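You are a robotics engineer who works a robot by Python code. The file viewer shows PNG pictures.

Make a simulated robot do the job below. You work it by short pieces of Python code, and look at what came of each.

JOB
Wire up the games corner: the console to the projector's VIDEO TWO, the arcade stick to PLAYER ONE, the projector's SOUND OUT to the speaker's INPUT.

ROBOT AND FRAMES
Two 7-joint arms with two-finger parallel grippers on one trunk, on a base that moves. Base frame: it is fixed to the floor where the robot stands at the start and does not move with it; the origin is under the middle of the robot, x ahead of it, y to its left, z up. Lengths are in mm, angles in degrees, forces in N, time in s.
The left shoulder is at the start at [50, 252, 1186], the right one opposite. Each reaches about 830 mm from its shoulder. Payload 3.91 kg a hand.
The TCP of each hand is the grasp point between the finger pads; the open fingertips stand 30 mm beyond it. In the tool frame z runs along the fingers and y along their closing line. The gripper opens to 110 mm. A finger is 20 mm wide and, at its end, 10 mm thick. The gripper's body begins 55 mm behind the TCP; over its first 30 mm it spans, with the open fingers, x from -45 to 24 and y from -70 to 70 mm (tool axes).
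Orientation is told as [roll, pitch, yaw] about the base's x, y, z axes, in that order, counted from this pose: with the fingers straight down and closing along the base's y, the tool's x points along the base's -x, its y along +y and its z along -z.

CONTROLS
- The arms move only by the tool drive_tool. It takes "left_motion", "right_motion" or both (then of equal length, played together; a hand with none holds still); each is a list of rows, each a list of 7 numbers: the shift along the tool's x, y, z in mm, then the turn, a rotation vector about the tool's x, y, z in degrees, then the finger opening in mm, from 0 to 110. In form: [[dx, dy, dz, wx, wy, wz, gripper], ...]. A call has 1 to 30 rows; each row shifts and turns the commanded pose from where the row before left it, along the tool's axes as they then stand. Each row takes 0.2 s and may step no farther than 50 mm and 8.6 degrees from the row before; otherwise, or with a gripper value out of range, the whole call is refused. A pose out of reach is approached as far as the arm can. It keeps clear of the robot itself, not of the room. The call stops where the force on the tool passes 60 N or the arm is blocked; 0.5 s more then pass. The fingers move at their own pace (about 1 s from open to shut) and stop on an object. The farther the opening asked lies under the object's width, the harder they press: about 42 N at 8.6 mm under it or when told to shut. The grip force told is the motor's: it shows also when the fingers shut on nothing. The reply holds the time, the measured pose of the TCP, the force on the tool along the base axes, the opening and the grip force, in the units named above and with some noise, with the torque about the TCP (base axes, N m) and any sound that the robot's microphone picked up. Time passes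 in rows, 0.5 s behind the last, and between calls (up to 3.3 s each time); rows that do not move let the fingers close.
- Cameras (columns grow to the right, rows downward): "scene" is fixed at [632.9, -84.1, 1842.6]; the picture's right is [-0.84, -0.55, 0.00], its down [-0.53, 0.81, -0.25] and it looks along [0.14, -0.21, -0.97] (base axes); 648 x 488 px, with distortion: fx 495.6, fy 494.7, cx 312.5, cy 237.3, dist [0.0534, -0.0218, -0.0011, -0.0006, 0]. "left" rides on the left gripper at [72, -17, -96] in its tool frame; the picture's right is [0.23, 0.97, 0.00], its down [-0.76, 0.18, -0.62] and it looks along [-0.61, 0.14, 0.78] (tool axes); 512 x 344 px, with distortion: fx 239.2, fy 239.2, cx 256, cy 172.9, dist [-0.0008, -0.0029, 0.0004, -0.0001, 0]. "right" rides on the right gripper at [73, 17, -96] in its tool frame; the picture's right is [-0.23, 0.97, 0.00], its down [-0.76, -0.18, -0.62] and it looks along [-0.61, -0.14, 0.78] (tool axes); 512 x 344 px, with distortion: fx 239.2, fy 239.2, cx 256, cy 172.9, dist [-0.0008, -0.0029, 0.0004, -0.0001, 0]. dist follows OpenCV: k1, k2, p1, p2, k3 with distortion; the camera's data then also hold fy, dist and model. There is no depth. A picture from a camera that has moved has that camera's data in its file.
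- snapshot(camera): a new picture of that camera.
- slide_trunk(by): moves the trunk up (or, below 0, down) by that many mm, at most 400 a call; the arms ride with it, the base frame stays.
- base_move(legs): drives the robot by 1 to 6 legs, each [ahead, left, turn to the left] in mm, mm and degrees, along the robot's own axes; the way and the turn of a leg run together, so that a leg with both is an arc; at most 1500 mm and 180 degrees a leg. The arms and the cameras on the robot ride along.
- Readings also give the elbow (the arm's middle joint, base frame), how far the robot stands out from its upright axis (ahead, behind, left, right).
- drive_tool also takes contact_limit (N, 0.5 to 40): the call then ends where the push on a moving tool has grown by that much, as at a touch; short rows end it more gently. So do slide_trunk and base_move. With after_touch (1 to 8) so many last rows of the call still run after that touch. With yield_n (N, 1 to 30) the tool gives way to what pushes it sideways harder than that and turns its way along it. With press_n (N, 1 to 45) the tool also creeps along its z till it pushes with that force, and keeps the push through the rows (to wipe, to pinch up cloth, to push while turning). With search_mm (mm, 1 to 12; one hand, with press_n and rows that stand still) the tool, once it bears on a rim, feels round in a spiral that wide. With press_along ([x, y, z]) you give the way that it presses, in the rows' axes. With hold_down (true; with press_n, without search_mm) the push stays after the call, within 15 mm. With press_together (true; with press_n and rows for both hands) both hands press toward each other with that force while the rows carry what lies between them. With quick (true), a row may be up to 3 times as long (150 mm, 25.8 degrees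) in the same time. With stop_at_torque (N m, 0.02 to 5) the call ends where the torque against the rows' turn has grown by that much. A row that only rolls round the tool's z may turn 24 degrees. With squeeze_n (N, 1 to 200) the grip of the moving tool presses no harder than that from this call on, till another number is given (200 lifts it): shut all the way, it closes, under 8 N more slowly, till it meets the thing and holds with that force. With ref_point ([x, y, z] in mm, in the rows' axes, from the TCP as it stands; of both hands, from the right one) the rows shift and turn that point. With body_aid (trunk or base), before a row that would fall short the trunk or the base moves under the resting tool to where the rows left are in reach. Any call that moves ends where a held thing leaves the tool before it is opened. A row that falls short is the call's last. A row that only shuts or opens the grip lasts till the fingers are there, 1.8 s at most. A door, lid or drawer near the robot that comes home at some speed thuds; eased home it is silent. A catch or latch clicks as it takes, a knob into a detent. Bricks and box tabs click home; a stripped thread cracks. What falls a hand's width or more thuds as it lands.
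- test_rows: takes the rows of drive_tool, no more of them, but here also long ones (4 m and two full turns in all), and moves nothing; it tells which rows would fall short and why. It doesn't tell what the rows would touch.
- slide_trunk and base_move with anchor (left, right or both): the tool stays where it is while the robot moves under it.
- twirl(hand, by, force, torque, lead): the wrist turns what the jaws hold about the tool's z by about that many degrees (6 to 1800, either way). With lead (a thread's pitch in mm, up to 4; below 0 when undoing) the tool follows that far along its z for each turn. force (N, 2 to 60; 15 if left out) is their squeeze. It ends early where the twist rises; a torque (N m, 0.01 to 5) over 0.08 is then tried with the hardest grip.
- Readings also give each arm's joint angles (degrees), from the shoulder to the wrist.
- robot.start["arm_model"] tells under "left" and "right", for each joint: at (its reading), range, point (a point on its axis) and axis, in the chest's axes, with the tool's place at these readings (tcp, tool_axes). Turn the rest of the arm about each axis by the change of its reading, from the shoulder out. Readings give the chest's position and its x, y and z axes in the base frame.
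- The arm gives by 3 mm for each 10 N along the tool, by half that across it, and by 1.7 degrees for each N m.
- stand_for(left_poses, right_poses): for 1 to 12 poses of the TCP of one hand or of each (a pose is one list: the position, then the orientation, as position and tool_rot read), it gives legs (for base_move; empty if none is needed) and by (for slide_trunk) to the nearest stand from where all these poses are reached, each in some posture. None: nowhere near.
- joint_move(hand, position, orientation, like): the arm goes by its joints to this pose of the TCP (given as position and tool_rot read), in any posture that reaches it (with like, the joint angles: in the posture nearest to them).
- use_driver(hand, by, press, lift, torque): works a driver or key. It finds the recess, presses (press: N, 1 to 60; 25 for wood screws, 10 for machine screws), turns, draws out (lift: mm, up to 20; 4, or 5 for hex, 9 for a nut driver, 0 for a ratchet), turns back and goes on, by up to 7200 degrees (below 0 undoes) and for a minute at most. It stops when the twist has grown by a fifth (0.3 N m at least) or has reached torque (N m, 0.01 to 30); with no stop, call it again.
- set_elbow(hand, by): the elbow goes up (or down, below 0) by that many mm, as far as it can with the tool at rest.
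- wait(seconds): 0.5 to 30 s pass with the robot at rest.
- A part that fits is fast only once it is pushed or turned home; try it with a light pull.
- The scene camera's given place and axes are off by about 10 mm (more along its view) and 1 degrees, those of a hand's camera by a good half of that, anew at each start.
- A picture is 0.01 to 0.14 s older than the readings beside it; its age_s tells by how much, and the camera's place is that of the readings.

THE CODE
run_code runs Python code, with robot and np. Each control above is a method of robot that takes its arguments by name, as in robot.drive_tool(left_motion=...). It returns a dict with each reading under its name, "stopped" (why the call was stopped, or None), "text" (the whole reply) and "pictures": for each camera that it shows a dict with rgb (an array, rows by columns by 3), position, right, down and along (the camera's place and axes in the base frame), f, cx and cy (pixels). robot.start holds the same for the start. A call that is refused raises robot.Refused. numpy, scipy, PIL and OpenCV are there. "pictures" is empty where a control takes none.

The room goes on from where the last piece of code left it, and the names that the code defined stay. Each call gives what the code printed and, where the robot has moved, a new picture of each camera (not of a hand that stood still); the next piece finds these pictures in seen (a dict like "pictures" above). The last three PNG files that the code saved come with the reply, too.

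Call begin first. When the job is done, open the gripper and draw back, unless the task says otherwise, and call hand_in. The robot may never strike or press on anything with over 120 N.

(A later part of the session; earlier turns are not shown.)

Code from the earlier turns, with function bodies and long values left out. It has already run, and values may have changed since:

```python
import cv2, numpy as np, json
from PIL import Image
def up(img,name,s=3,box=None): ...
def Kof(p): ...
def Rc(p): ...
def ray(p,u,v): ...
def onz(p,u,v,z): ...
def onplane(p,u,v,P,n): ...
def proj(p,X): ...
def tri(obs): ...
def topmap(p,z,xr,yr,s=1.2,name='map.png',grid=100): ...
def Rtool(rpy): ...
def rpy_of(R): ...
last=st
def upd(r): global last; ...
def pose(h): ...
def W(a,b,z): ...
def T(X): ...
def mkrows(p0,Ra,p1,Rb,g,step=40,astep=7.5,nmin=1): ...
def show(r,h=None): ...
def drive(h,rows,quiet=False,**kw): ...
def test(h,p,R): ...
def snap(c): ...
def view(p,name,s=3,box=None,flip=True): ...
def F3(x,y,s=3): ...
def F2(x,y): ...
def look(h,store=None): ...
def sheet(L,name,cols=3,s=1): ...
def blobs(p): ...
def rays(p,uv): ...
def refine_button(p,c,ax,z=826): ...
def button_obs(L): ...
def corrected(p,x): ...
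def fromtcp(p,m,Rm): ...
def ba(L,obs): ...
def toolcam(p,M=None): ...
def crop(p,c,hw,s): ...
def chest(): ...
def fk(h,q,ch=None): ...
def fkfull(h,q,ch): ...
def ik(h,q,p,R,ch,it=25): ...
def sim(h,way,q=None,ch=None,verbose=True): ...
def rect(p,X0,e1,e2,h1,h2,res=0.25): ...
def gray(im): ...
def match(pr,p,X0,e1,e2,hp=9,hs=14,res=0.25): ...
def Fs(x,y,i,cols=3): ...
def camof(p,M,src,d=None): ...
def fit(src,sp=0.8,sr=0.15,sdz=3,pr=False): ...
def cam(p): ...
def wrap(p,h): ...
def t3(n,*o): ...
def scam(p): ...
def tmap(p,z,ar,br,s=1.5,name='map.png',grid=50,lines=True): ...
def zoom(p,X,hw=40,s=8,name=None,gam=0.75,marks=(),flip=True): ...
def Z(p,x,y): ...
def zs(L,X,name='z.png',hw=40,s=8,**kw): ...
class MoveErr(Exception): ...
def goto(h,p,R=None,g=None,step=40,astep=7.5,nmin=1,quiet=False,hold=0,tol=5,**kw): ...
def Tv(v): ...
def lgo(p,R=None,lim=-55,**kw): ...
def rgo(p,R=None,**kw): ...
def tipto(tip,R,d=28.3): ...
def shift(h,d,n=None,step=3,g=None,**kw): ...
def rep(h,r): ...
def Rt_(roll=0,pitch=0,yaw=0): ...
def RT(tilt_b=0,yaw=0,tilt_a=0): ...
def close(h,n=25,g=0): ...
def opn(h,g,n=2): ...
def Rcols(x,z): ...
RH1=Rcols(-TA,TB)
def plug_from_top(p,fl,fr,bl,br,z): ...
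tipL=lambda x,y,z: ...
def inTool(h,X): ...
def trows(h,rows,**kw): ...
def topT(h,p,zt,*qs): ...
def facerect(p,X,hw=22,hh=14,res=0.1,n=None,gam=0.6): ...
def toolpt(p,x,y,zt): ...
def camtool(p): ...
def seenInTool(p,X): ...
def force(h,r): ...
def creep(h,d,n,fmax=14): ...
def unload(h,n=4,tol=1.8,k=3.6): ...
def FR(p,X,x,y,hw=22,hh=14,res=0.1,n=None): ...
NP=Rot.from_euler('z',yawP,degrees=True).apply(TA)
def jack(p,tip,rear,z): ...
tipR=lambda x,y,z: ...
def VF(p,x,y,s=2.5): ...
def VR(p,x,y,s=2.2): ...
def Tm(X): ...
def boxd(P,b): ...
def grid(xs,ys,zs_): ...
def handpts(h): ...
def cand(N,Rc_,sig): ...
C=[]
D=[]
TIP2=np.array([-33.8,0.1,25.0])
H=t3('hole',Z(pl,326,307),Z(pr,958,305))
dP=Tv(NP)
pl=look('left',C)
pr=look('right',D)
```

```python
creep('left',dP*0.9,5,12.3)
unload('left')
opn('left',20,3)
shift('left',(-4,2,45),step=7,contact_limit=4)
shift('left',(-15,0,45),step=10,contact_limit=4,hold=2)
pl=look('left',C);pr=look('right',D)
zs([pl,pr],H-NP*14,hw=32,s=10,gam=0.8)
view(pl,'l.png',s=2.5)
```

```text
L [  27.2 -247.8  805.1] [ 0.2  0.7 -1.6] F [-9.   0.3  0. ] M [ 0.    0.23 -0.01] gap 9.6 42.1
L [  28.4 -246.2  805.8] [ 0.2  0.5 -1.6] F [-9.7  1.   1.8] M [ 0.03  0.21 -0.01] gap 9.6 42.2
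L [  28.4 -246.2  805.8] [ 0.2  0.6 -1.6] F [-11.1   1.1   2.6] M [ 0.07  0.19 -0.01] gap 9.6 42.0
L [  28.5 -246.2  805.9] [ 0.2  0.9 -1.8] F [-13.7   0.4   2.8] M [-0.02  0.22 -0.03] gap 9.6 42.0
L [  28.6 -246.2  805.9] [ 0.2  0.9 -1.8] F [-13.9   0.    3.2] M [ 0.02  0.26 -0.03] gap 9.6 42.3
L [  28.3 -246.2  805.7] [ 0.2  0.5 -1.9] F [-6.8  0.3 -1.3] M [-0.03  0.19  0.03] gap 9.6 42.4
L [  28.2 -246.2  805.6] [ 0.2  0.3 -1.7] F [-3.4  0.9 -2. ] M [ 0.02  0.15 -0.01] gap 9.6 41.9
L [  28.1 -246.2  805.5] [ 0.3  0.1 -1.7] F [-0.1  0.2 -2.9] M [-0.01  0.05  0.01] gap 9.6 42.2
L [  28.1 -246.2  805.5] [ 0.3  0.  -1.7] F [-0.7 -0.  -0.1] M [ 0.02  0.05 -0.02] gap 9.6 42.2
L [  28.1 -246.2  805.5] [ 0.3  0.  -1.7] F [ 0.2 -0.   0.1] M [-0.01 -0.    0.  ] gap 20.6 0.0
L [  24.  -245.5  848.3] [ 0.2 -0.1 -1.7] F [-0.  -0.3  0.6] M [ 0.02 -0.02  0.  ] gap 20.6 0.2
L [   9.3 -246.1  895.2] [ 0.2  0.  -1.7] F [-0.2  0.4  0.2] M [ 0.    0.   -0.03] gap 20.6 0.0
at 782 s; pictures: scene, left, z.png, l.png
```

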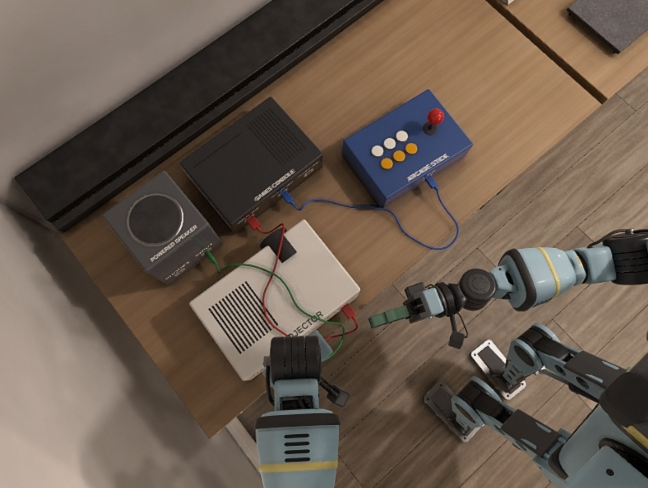

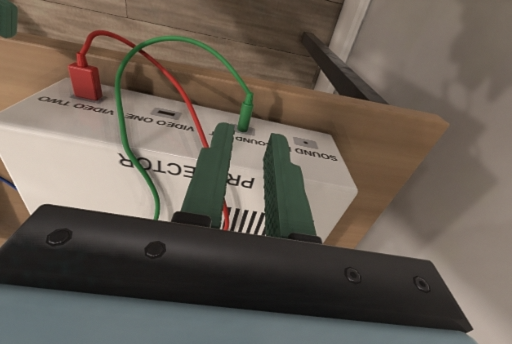

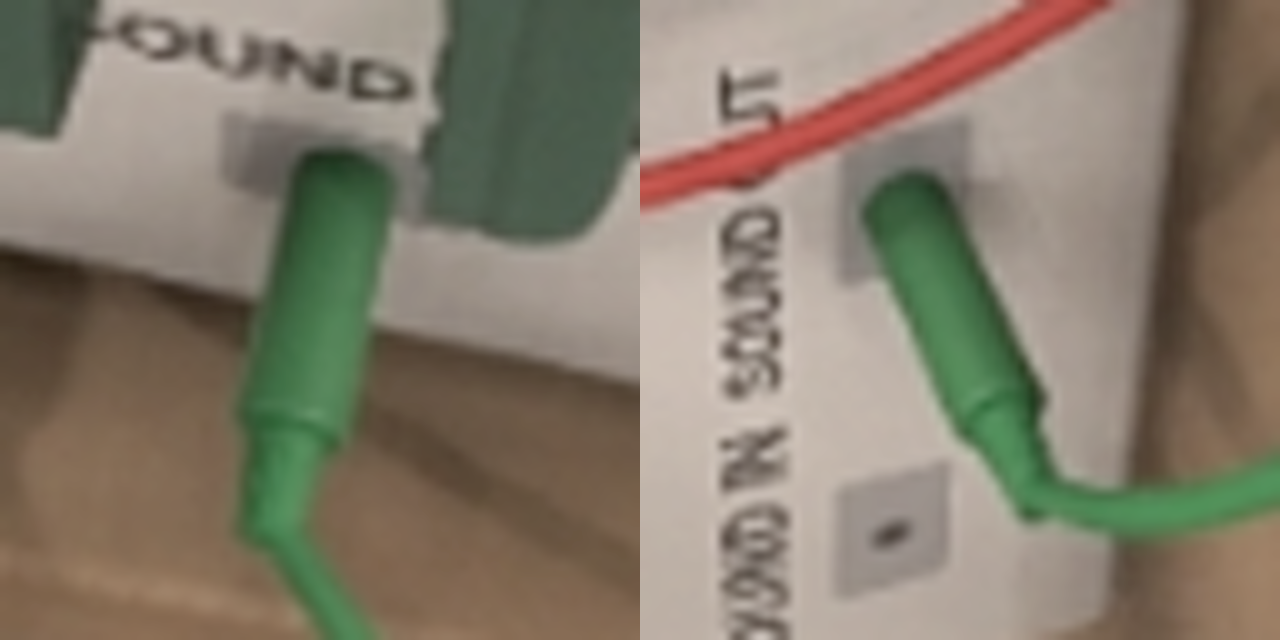

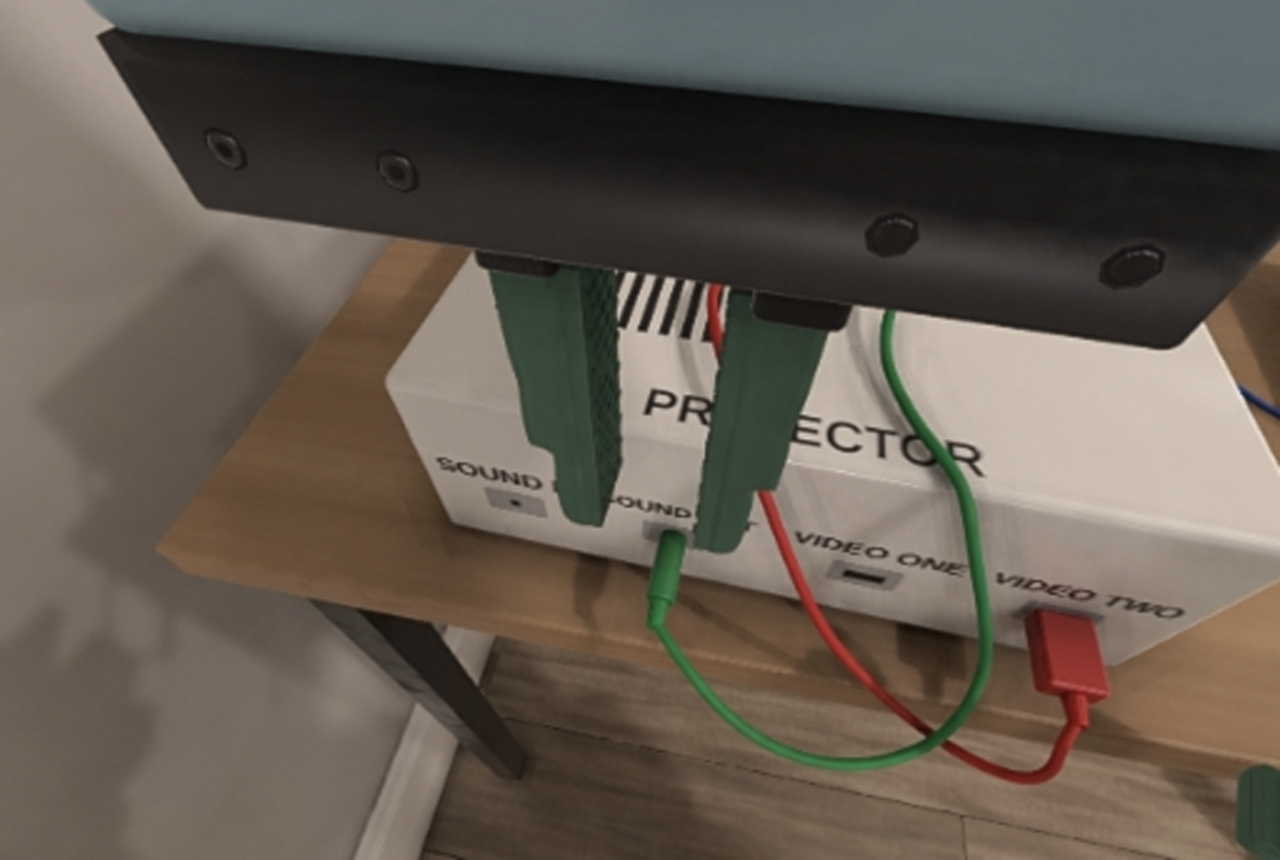

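```python
rgo(W(-50,-520,880),RH1,step=20,astep=5)
rgo(W(-20,-660,950),RH1)
rgo(W(10,-810,1010),RT(0,0,60))
rgo(W(20,-880,1010),Rt_(10,0,0),g=60)
E=[]
lgo(W(95,-335,945),Rt_(0,5,0),g=70,step=20,hold=2);p=look('left',E)
a1=zoom(p,W(35,-248,778),30,7);a2=zoom(p,W(32,-387,778),30,7)
lgo(W(200,-300,980),Rt_(0,0,0),step=25)
lgo(W(290,-300,965),Rt_(0,5,0),step=20,hold=2);p=look('left',E)
a3=zoom(p,W(312,-236,778),30,7);a4=zoom(p,W(312,-352,778),30,7)
lgo(W(300,-450,935),Rt_(0,5,0),step=20,hold=2);p=look('left',E)
a5=zoom(p,W(312,-448,778),30,7)
lgo(W(150,-620,960),Rt_(0,5,0),step=25,hold=2);p=look('left',E)
a6=zoom(p,W(135,-715,768),30,7)
Image.fromarray(np.vstack([np.hstack([a1,a2,a3]),np.hstack([a4,a5,a6])])).save('z.png')
```

```text
R [ -49.1 -519.4  879.4] [89.9  0.2  0. ] F [ 0.1 -0.3  0.1] gap 20.0 elb [-192. -983.  910.] q [ 53  19 -70  95 128 -24  -2]
R [ -20.3 -660.8  948.6] [90.1 -0.1 -0.1] F [ 0.4 -0.9  0.1] gap 20.0 elb [ -209. -1096.   957.] q [ 54  40 -59 110 135 -33   3]
R [  10.1 -810.6 1009.1] [60.   0.3 -0.4] F [ 0.2 -0.1 -0.4] gap 20.0 elb [ -213. -1188.  1098.] q [ 80  64 -65 116 123 -50  32]
R [  20.  -881.9 1010.6] [10.2 -0.3  0.4] F [-0.5 -0.6  0. ] gap 60.2 elb [ -157. -1162.  1159.] q [104  56 -77 117  94 -89  60]
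L [  94.5 -335.9  944. ] [0.1 4.9 0. ] F [0.1 0.4 0.1] gap 70.3 elb [-140. -160. 1117.] q [ 94  51 -73  93  82 -98  41]
L [ 199.9 -298.7  981.4] [-0.1  0.4  0. ] F [-0.1 -0.1  0.4] gap 70.3 elb [ -92. -209. 1139.] q [102  39 -71  63  78 -97  22]
L [ 259.8 -299.8  970.4] [-0.1  3.  -0.2] F [-0.7  0.3 -0.1] gap 70.3 elb [ -39. -346. 1171.] q [108  14 -68  11  68 -93  -3] left hand out of reach, approached as far as the arm can: row 4 (row 4: the arm is stretched; short by 14.0 mm and 1.0 degrees)
Traceback (most recent call last):
  File "code155", line 9, in <module>
    lgo(W(290,-300,965),Rt_(0,5,0),step=20,hold=2);p=look('left',E)
    ~~~^^^^^^^^^^^^^^^^^^^^^^^^^^^^^^^^^^^^^^^^^^^
  File "code32", line 20, in lgo
    r=goto('left',p,R,**kw)
  File "code32", line 16, in goto
    if tol and (e>tol or ea>3 or r.get('stopped') or 'out of reach' in r['text']): raise MoveErr('missed by %.1f mm %.1f deg'%(e,ea))
                                                                                   ^^^^^^^^^^^^^^^^^^^^^^^^^^^^^^^^^^^^^^^^^^^^^^^^^^
MoveErr: missed by 30.7 mm 2.0 deg
at 793 s; pictures: scene, right, left
```

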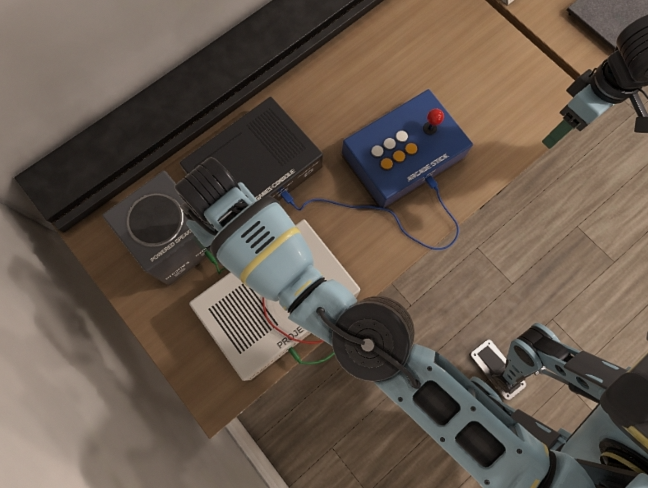

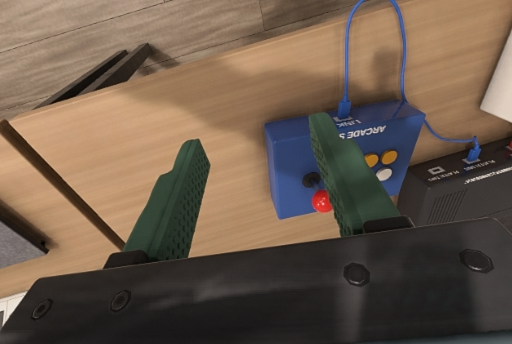

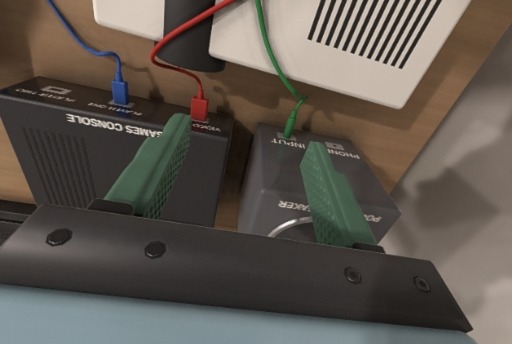

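```python
p=look('left',E)
a3=zoom(p,W(312,-236,778),30,7);a4=zoom(p,W(312,-352,778),30,7);a5=zoom(p,W(312,-448,778),30,7)
lgo(W(215,-400,975),Rt_(0,0,0),step=20)
lgo(W(140,-640,960),Rt_(0,5,0),step=25,hold=2);p=look('left',E)
a6=zoom(p,W(135,-715,768),30,7)
Image.fromarray(np.vstack([np.hstack([a1,a2,a3]),np.hstack([a4,a5,a6])])).save('z.png')
```

```text
L [ 214.5 -399.3  973.3] [0.3 0.3 0.2] F [-0.2  0.   0.1] gap 70.3 elb [ -65. -275. 1117.] q [  98   26  -64   61   69 -101   30]
L [ 140.4 -640.6  962.9] [-0.4  4.7  0. ] F [ 0.2 -0.4  1.2] gap 70.3 elb [ -43. -410. 1098.] q [  96    3  -67   64   70 -104   56]
at 797 s; pictures: scene, left, z.png
```

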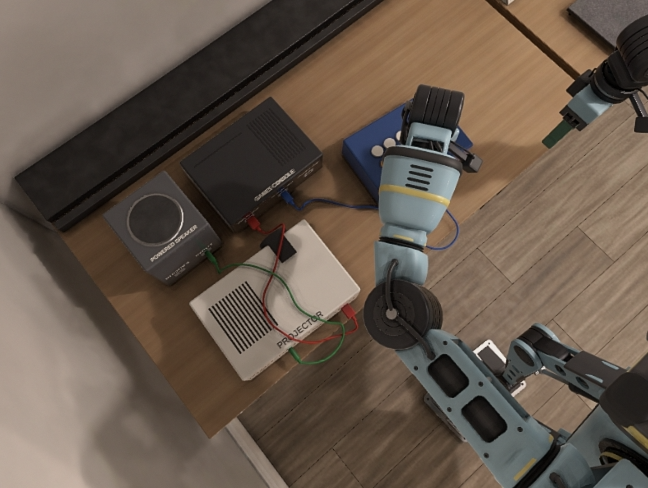

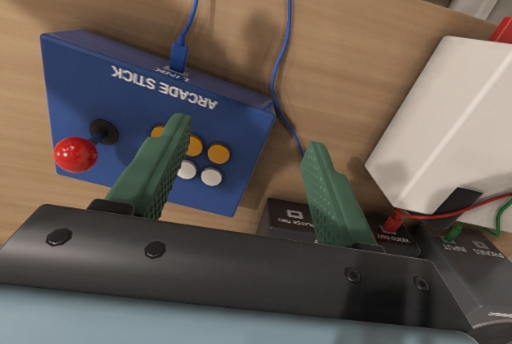

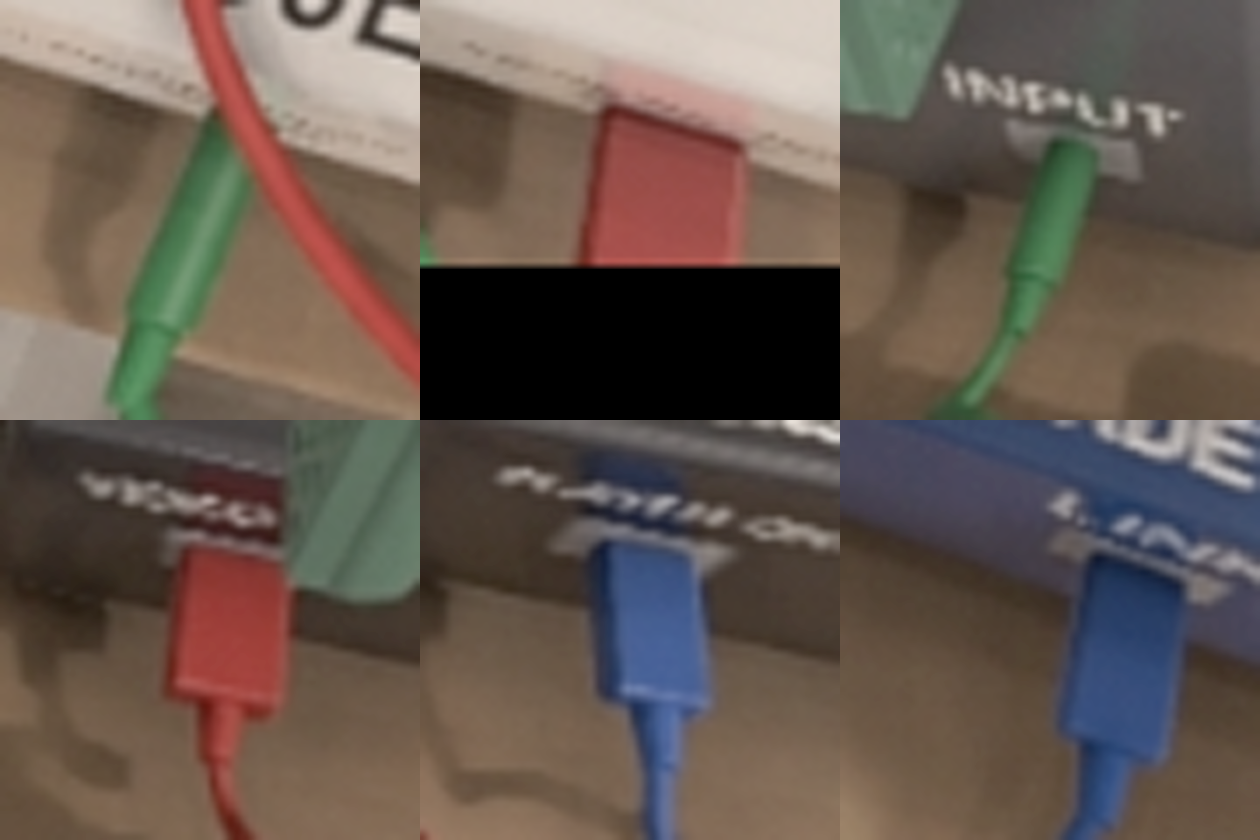

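```python
lgo(W(20,-560,1020),Rt_(0,0,0),step=25)
lgo(W(-70,-480,1040),Rt_(0,0,-10),step=25,hold=2)
r=upd(robot.base_move(legs=[[-120,0,0]]));print(r['stopped'],T(np.array([*r['robot x, y, heading'][:2],0])))
upd(robot.wait(seconds=3))
s=snap('scene'); s0=robot.start['pictures']['scene']
s0=dict(s0)
for k in s:
    if k not in s0: s0[k]=s[k]
def both(z,ar,br,sc,name):
    a=tmap(scam(s0),z,ar,br,s=sc,name=None);b=tmap(scam(s),z,ar,br,s=sc,name=None)
    Image.fromarray(np.hstack([a,b])).save(name)
both(902,(250,520),(-330,-90),2.6,'spk.png')
both(813,(250,600),(-620,-270),1.8,'con.png')
both(842,(-20,300),(-480,-110),1.7,'prj.png')
```

```text
L [  18.3 -559.1 1019.5] [0.4 0.4 0.1] F [ 0.  -0.4 -0.2] gap 70.3 elb [ -60. -268. 1156.] q [ 106   28  -78  109   88 -100   80]
L [ -69.  -479.6 1038. ] [ 0.  -0.5 -9.8] F [-0.  -0.5  0.3] gap 70.3 elb [-114. -176. 1164.] q [ 105   45  -73  133   95 -102   78]
None [-538.19 -651.97    0.  ]
at 806 s; pictures: scene, right, left, spk.png, con.png, prj.png
```

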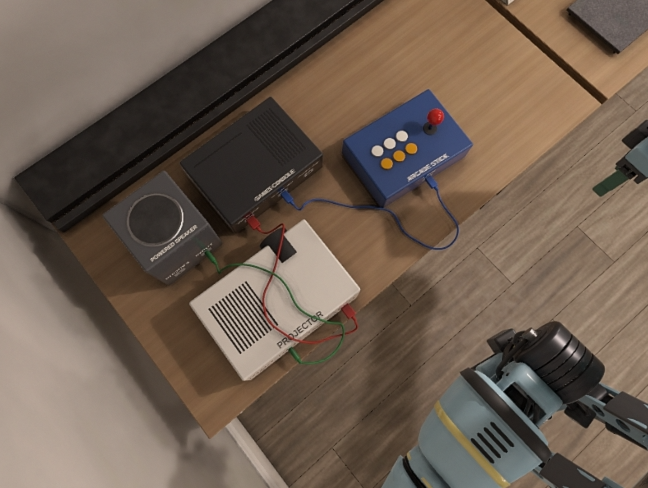

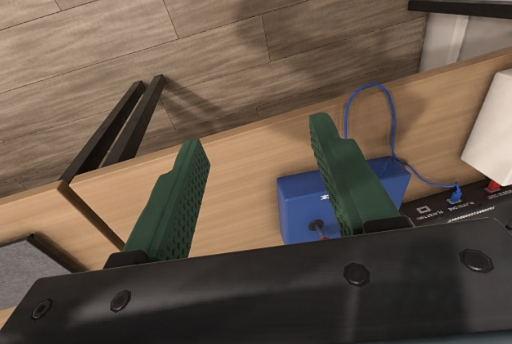

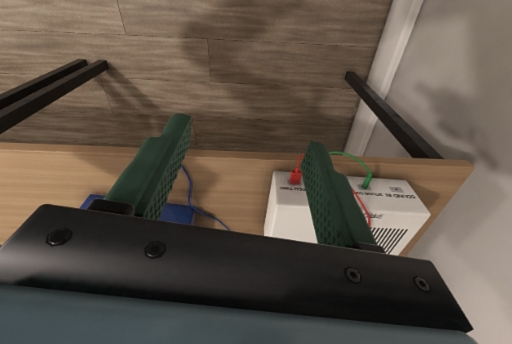

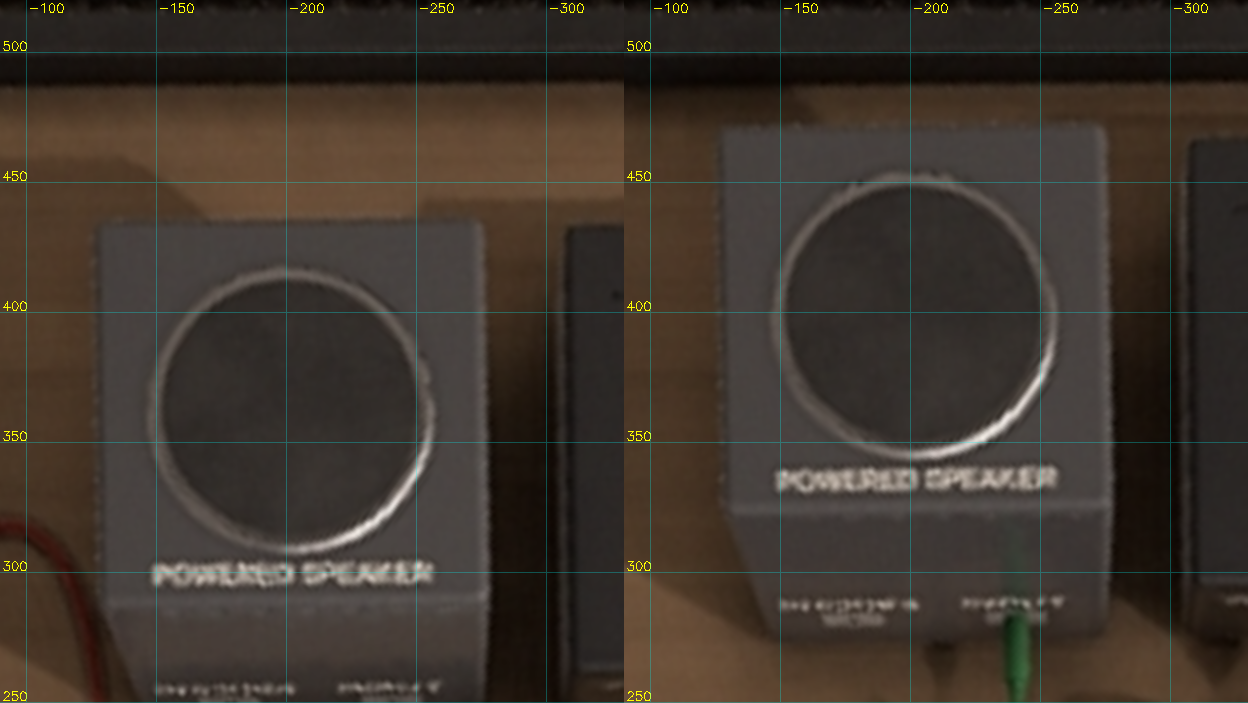

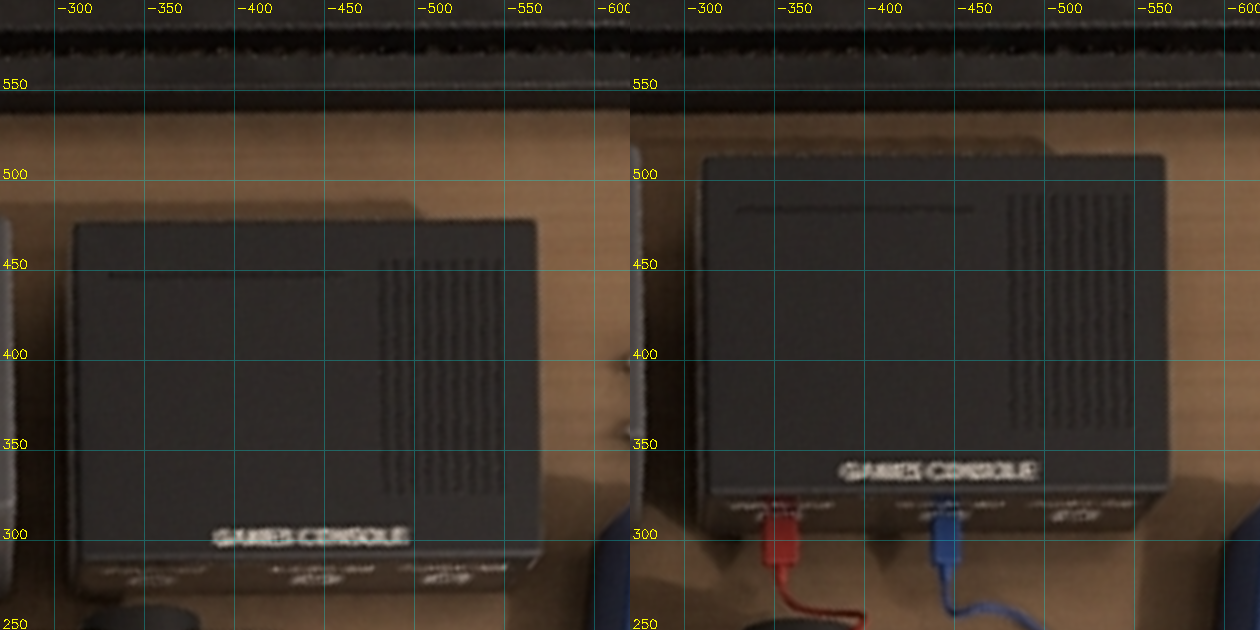

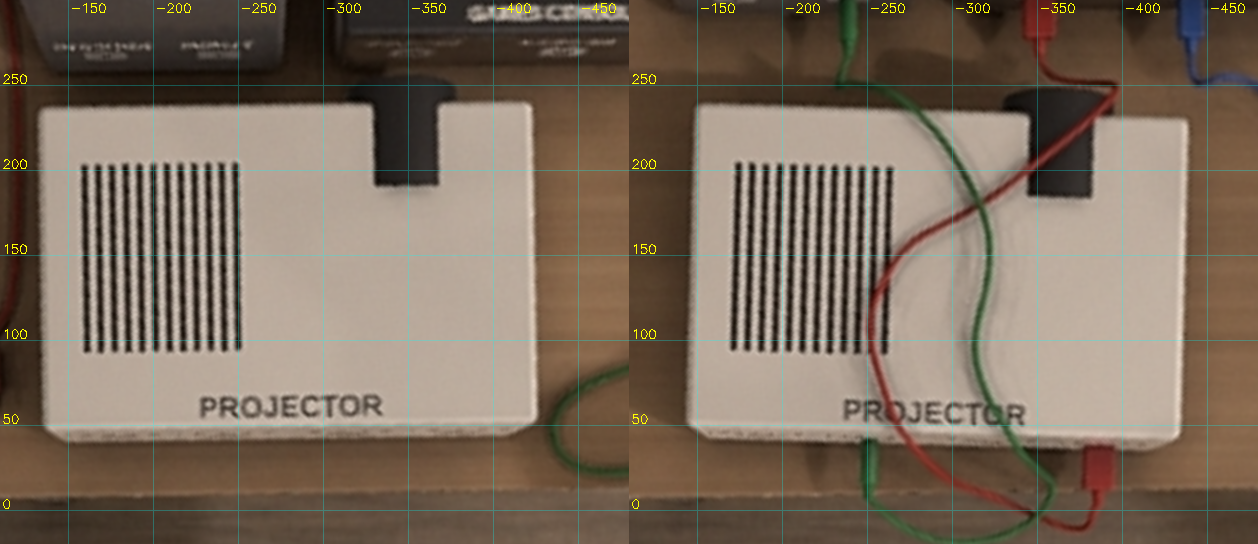

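```python
up(np.hstack([s0['rgb'],s['rgb']]),'cmp.png',1.3)
d=np.abs(s0['rgb'].astype(float)-s['rgb'].astype(float)).max(2);up(np.dstack([np.clip(d*3,0,255).astype(np.uint8)]*3),'diff.png',1.6)
print(last['left_finger_gap'],last['right_finger_gap'],T(pose('left')[0]),T(pose('right')[0]))
```

```text
70.3 60.2 [-188.81 -480.67 1038.9 ] [-100.3  -879.58 1010.6 ]
at 806 s; pictures: cmp.png, diff.png
```

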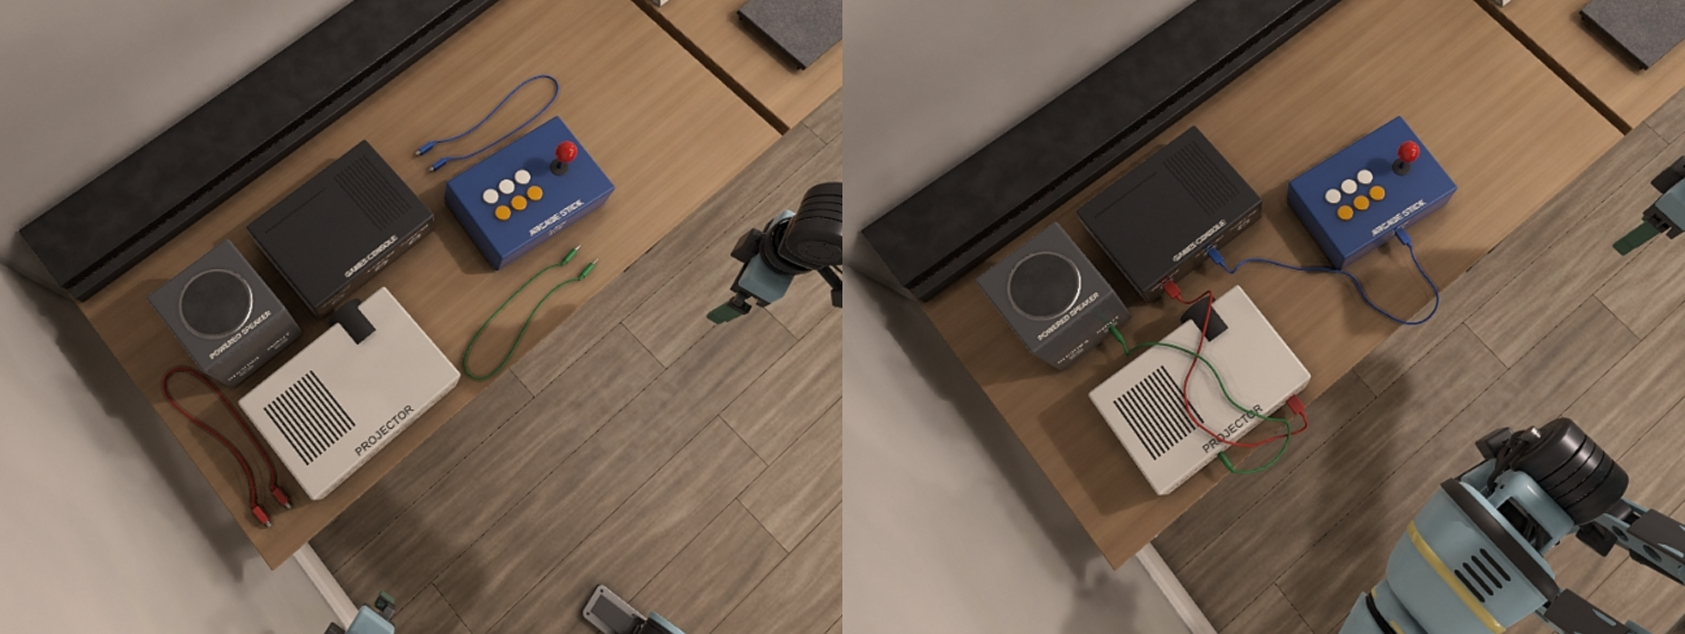

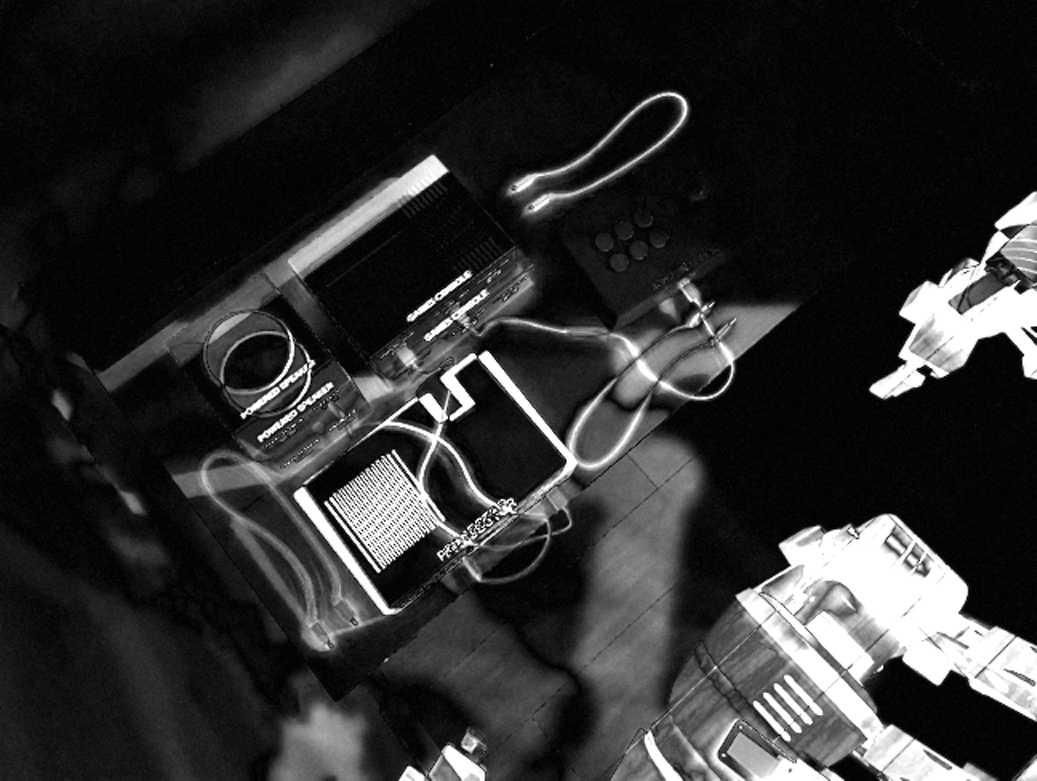

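Request:
hand_in()

```text
Handed in.
```

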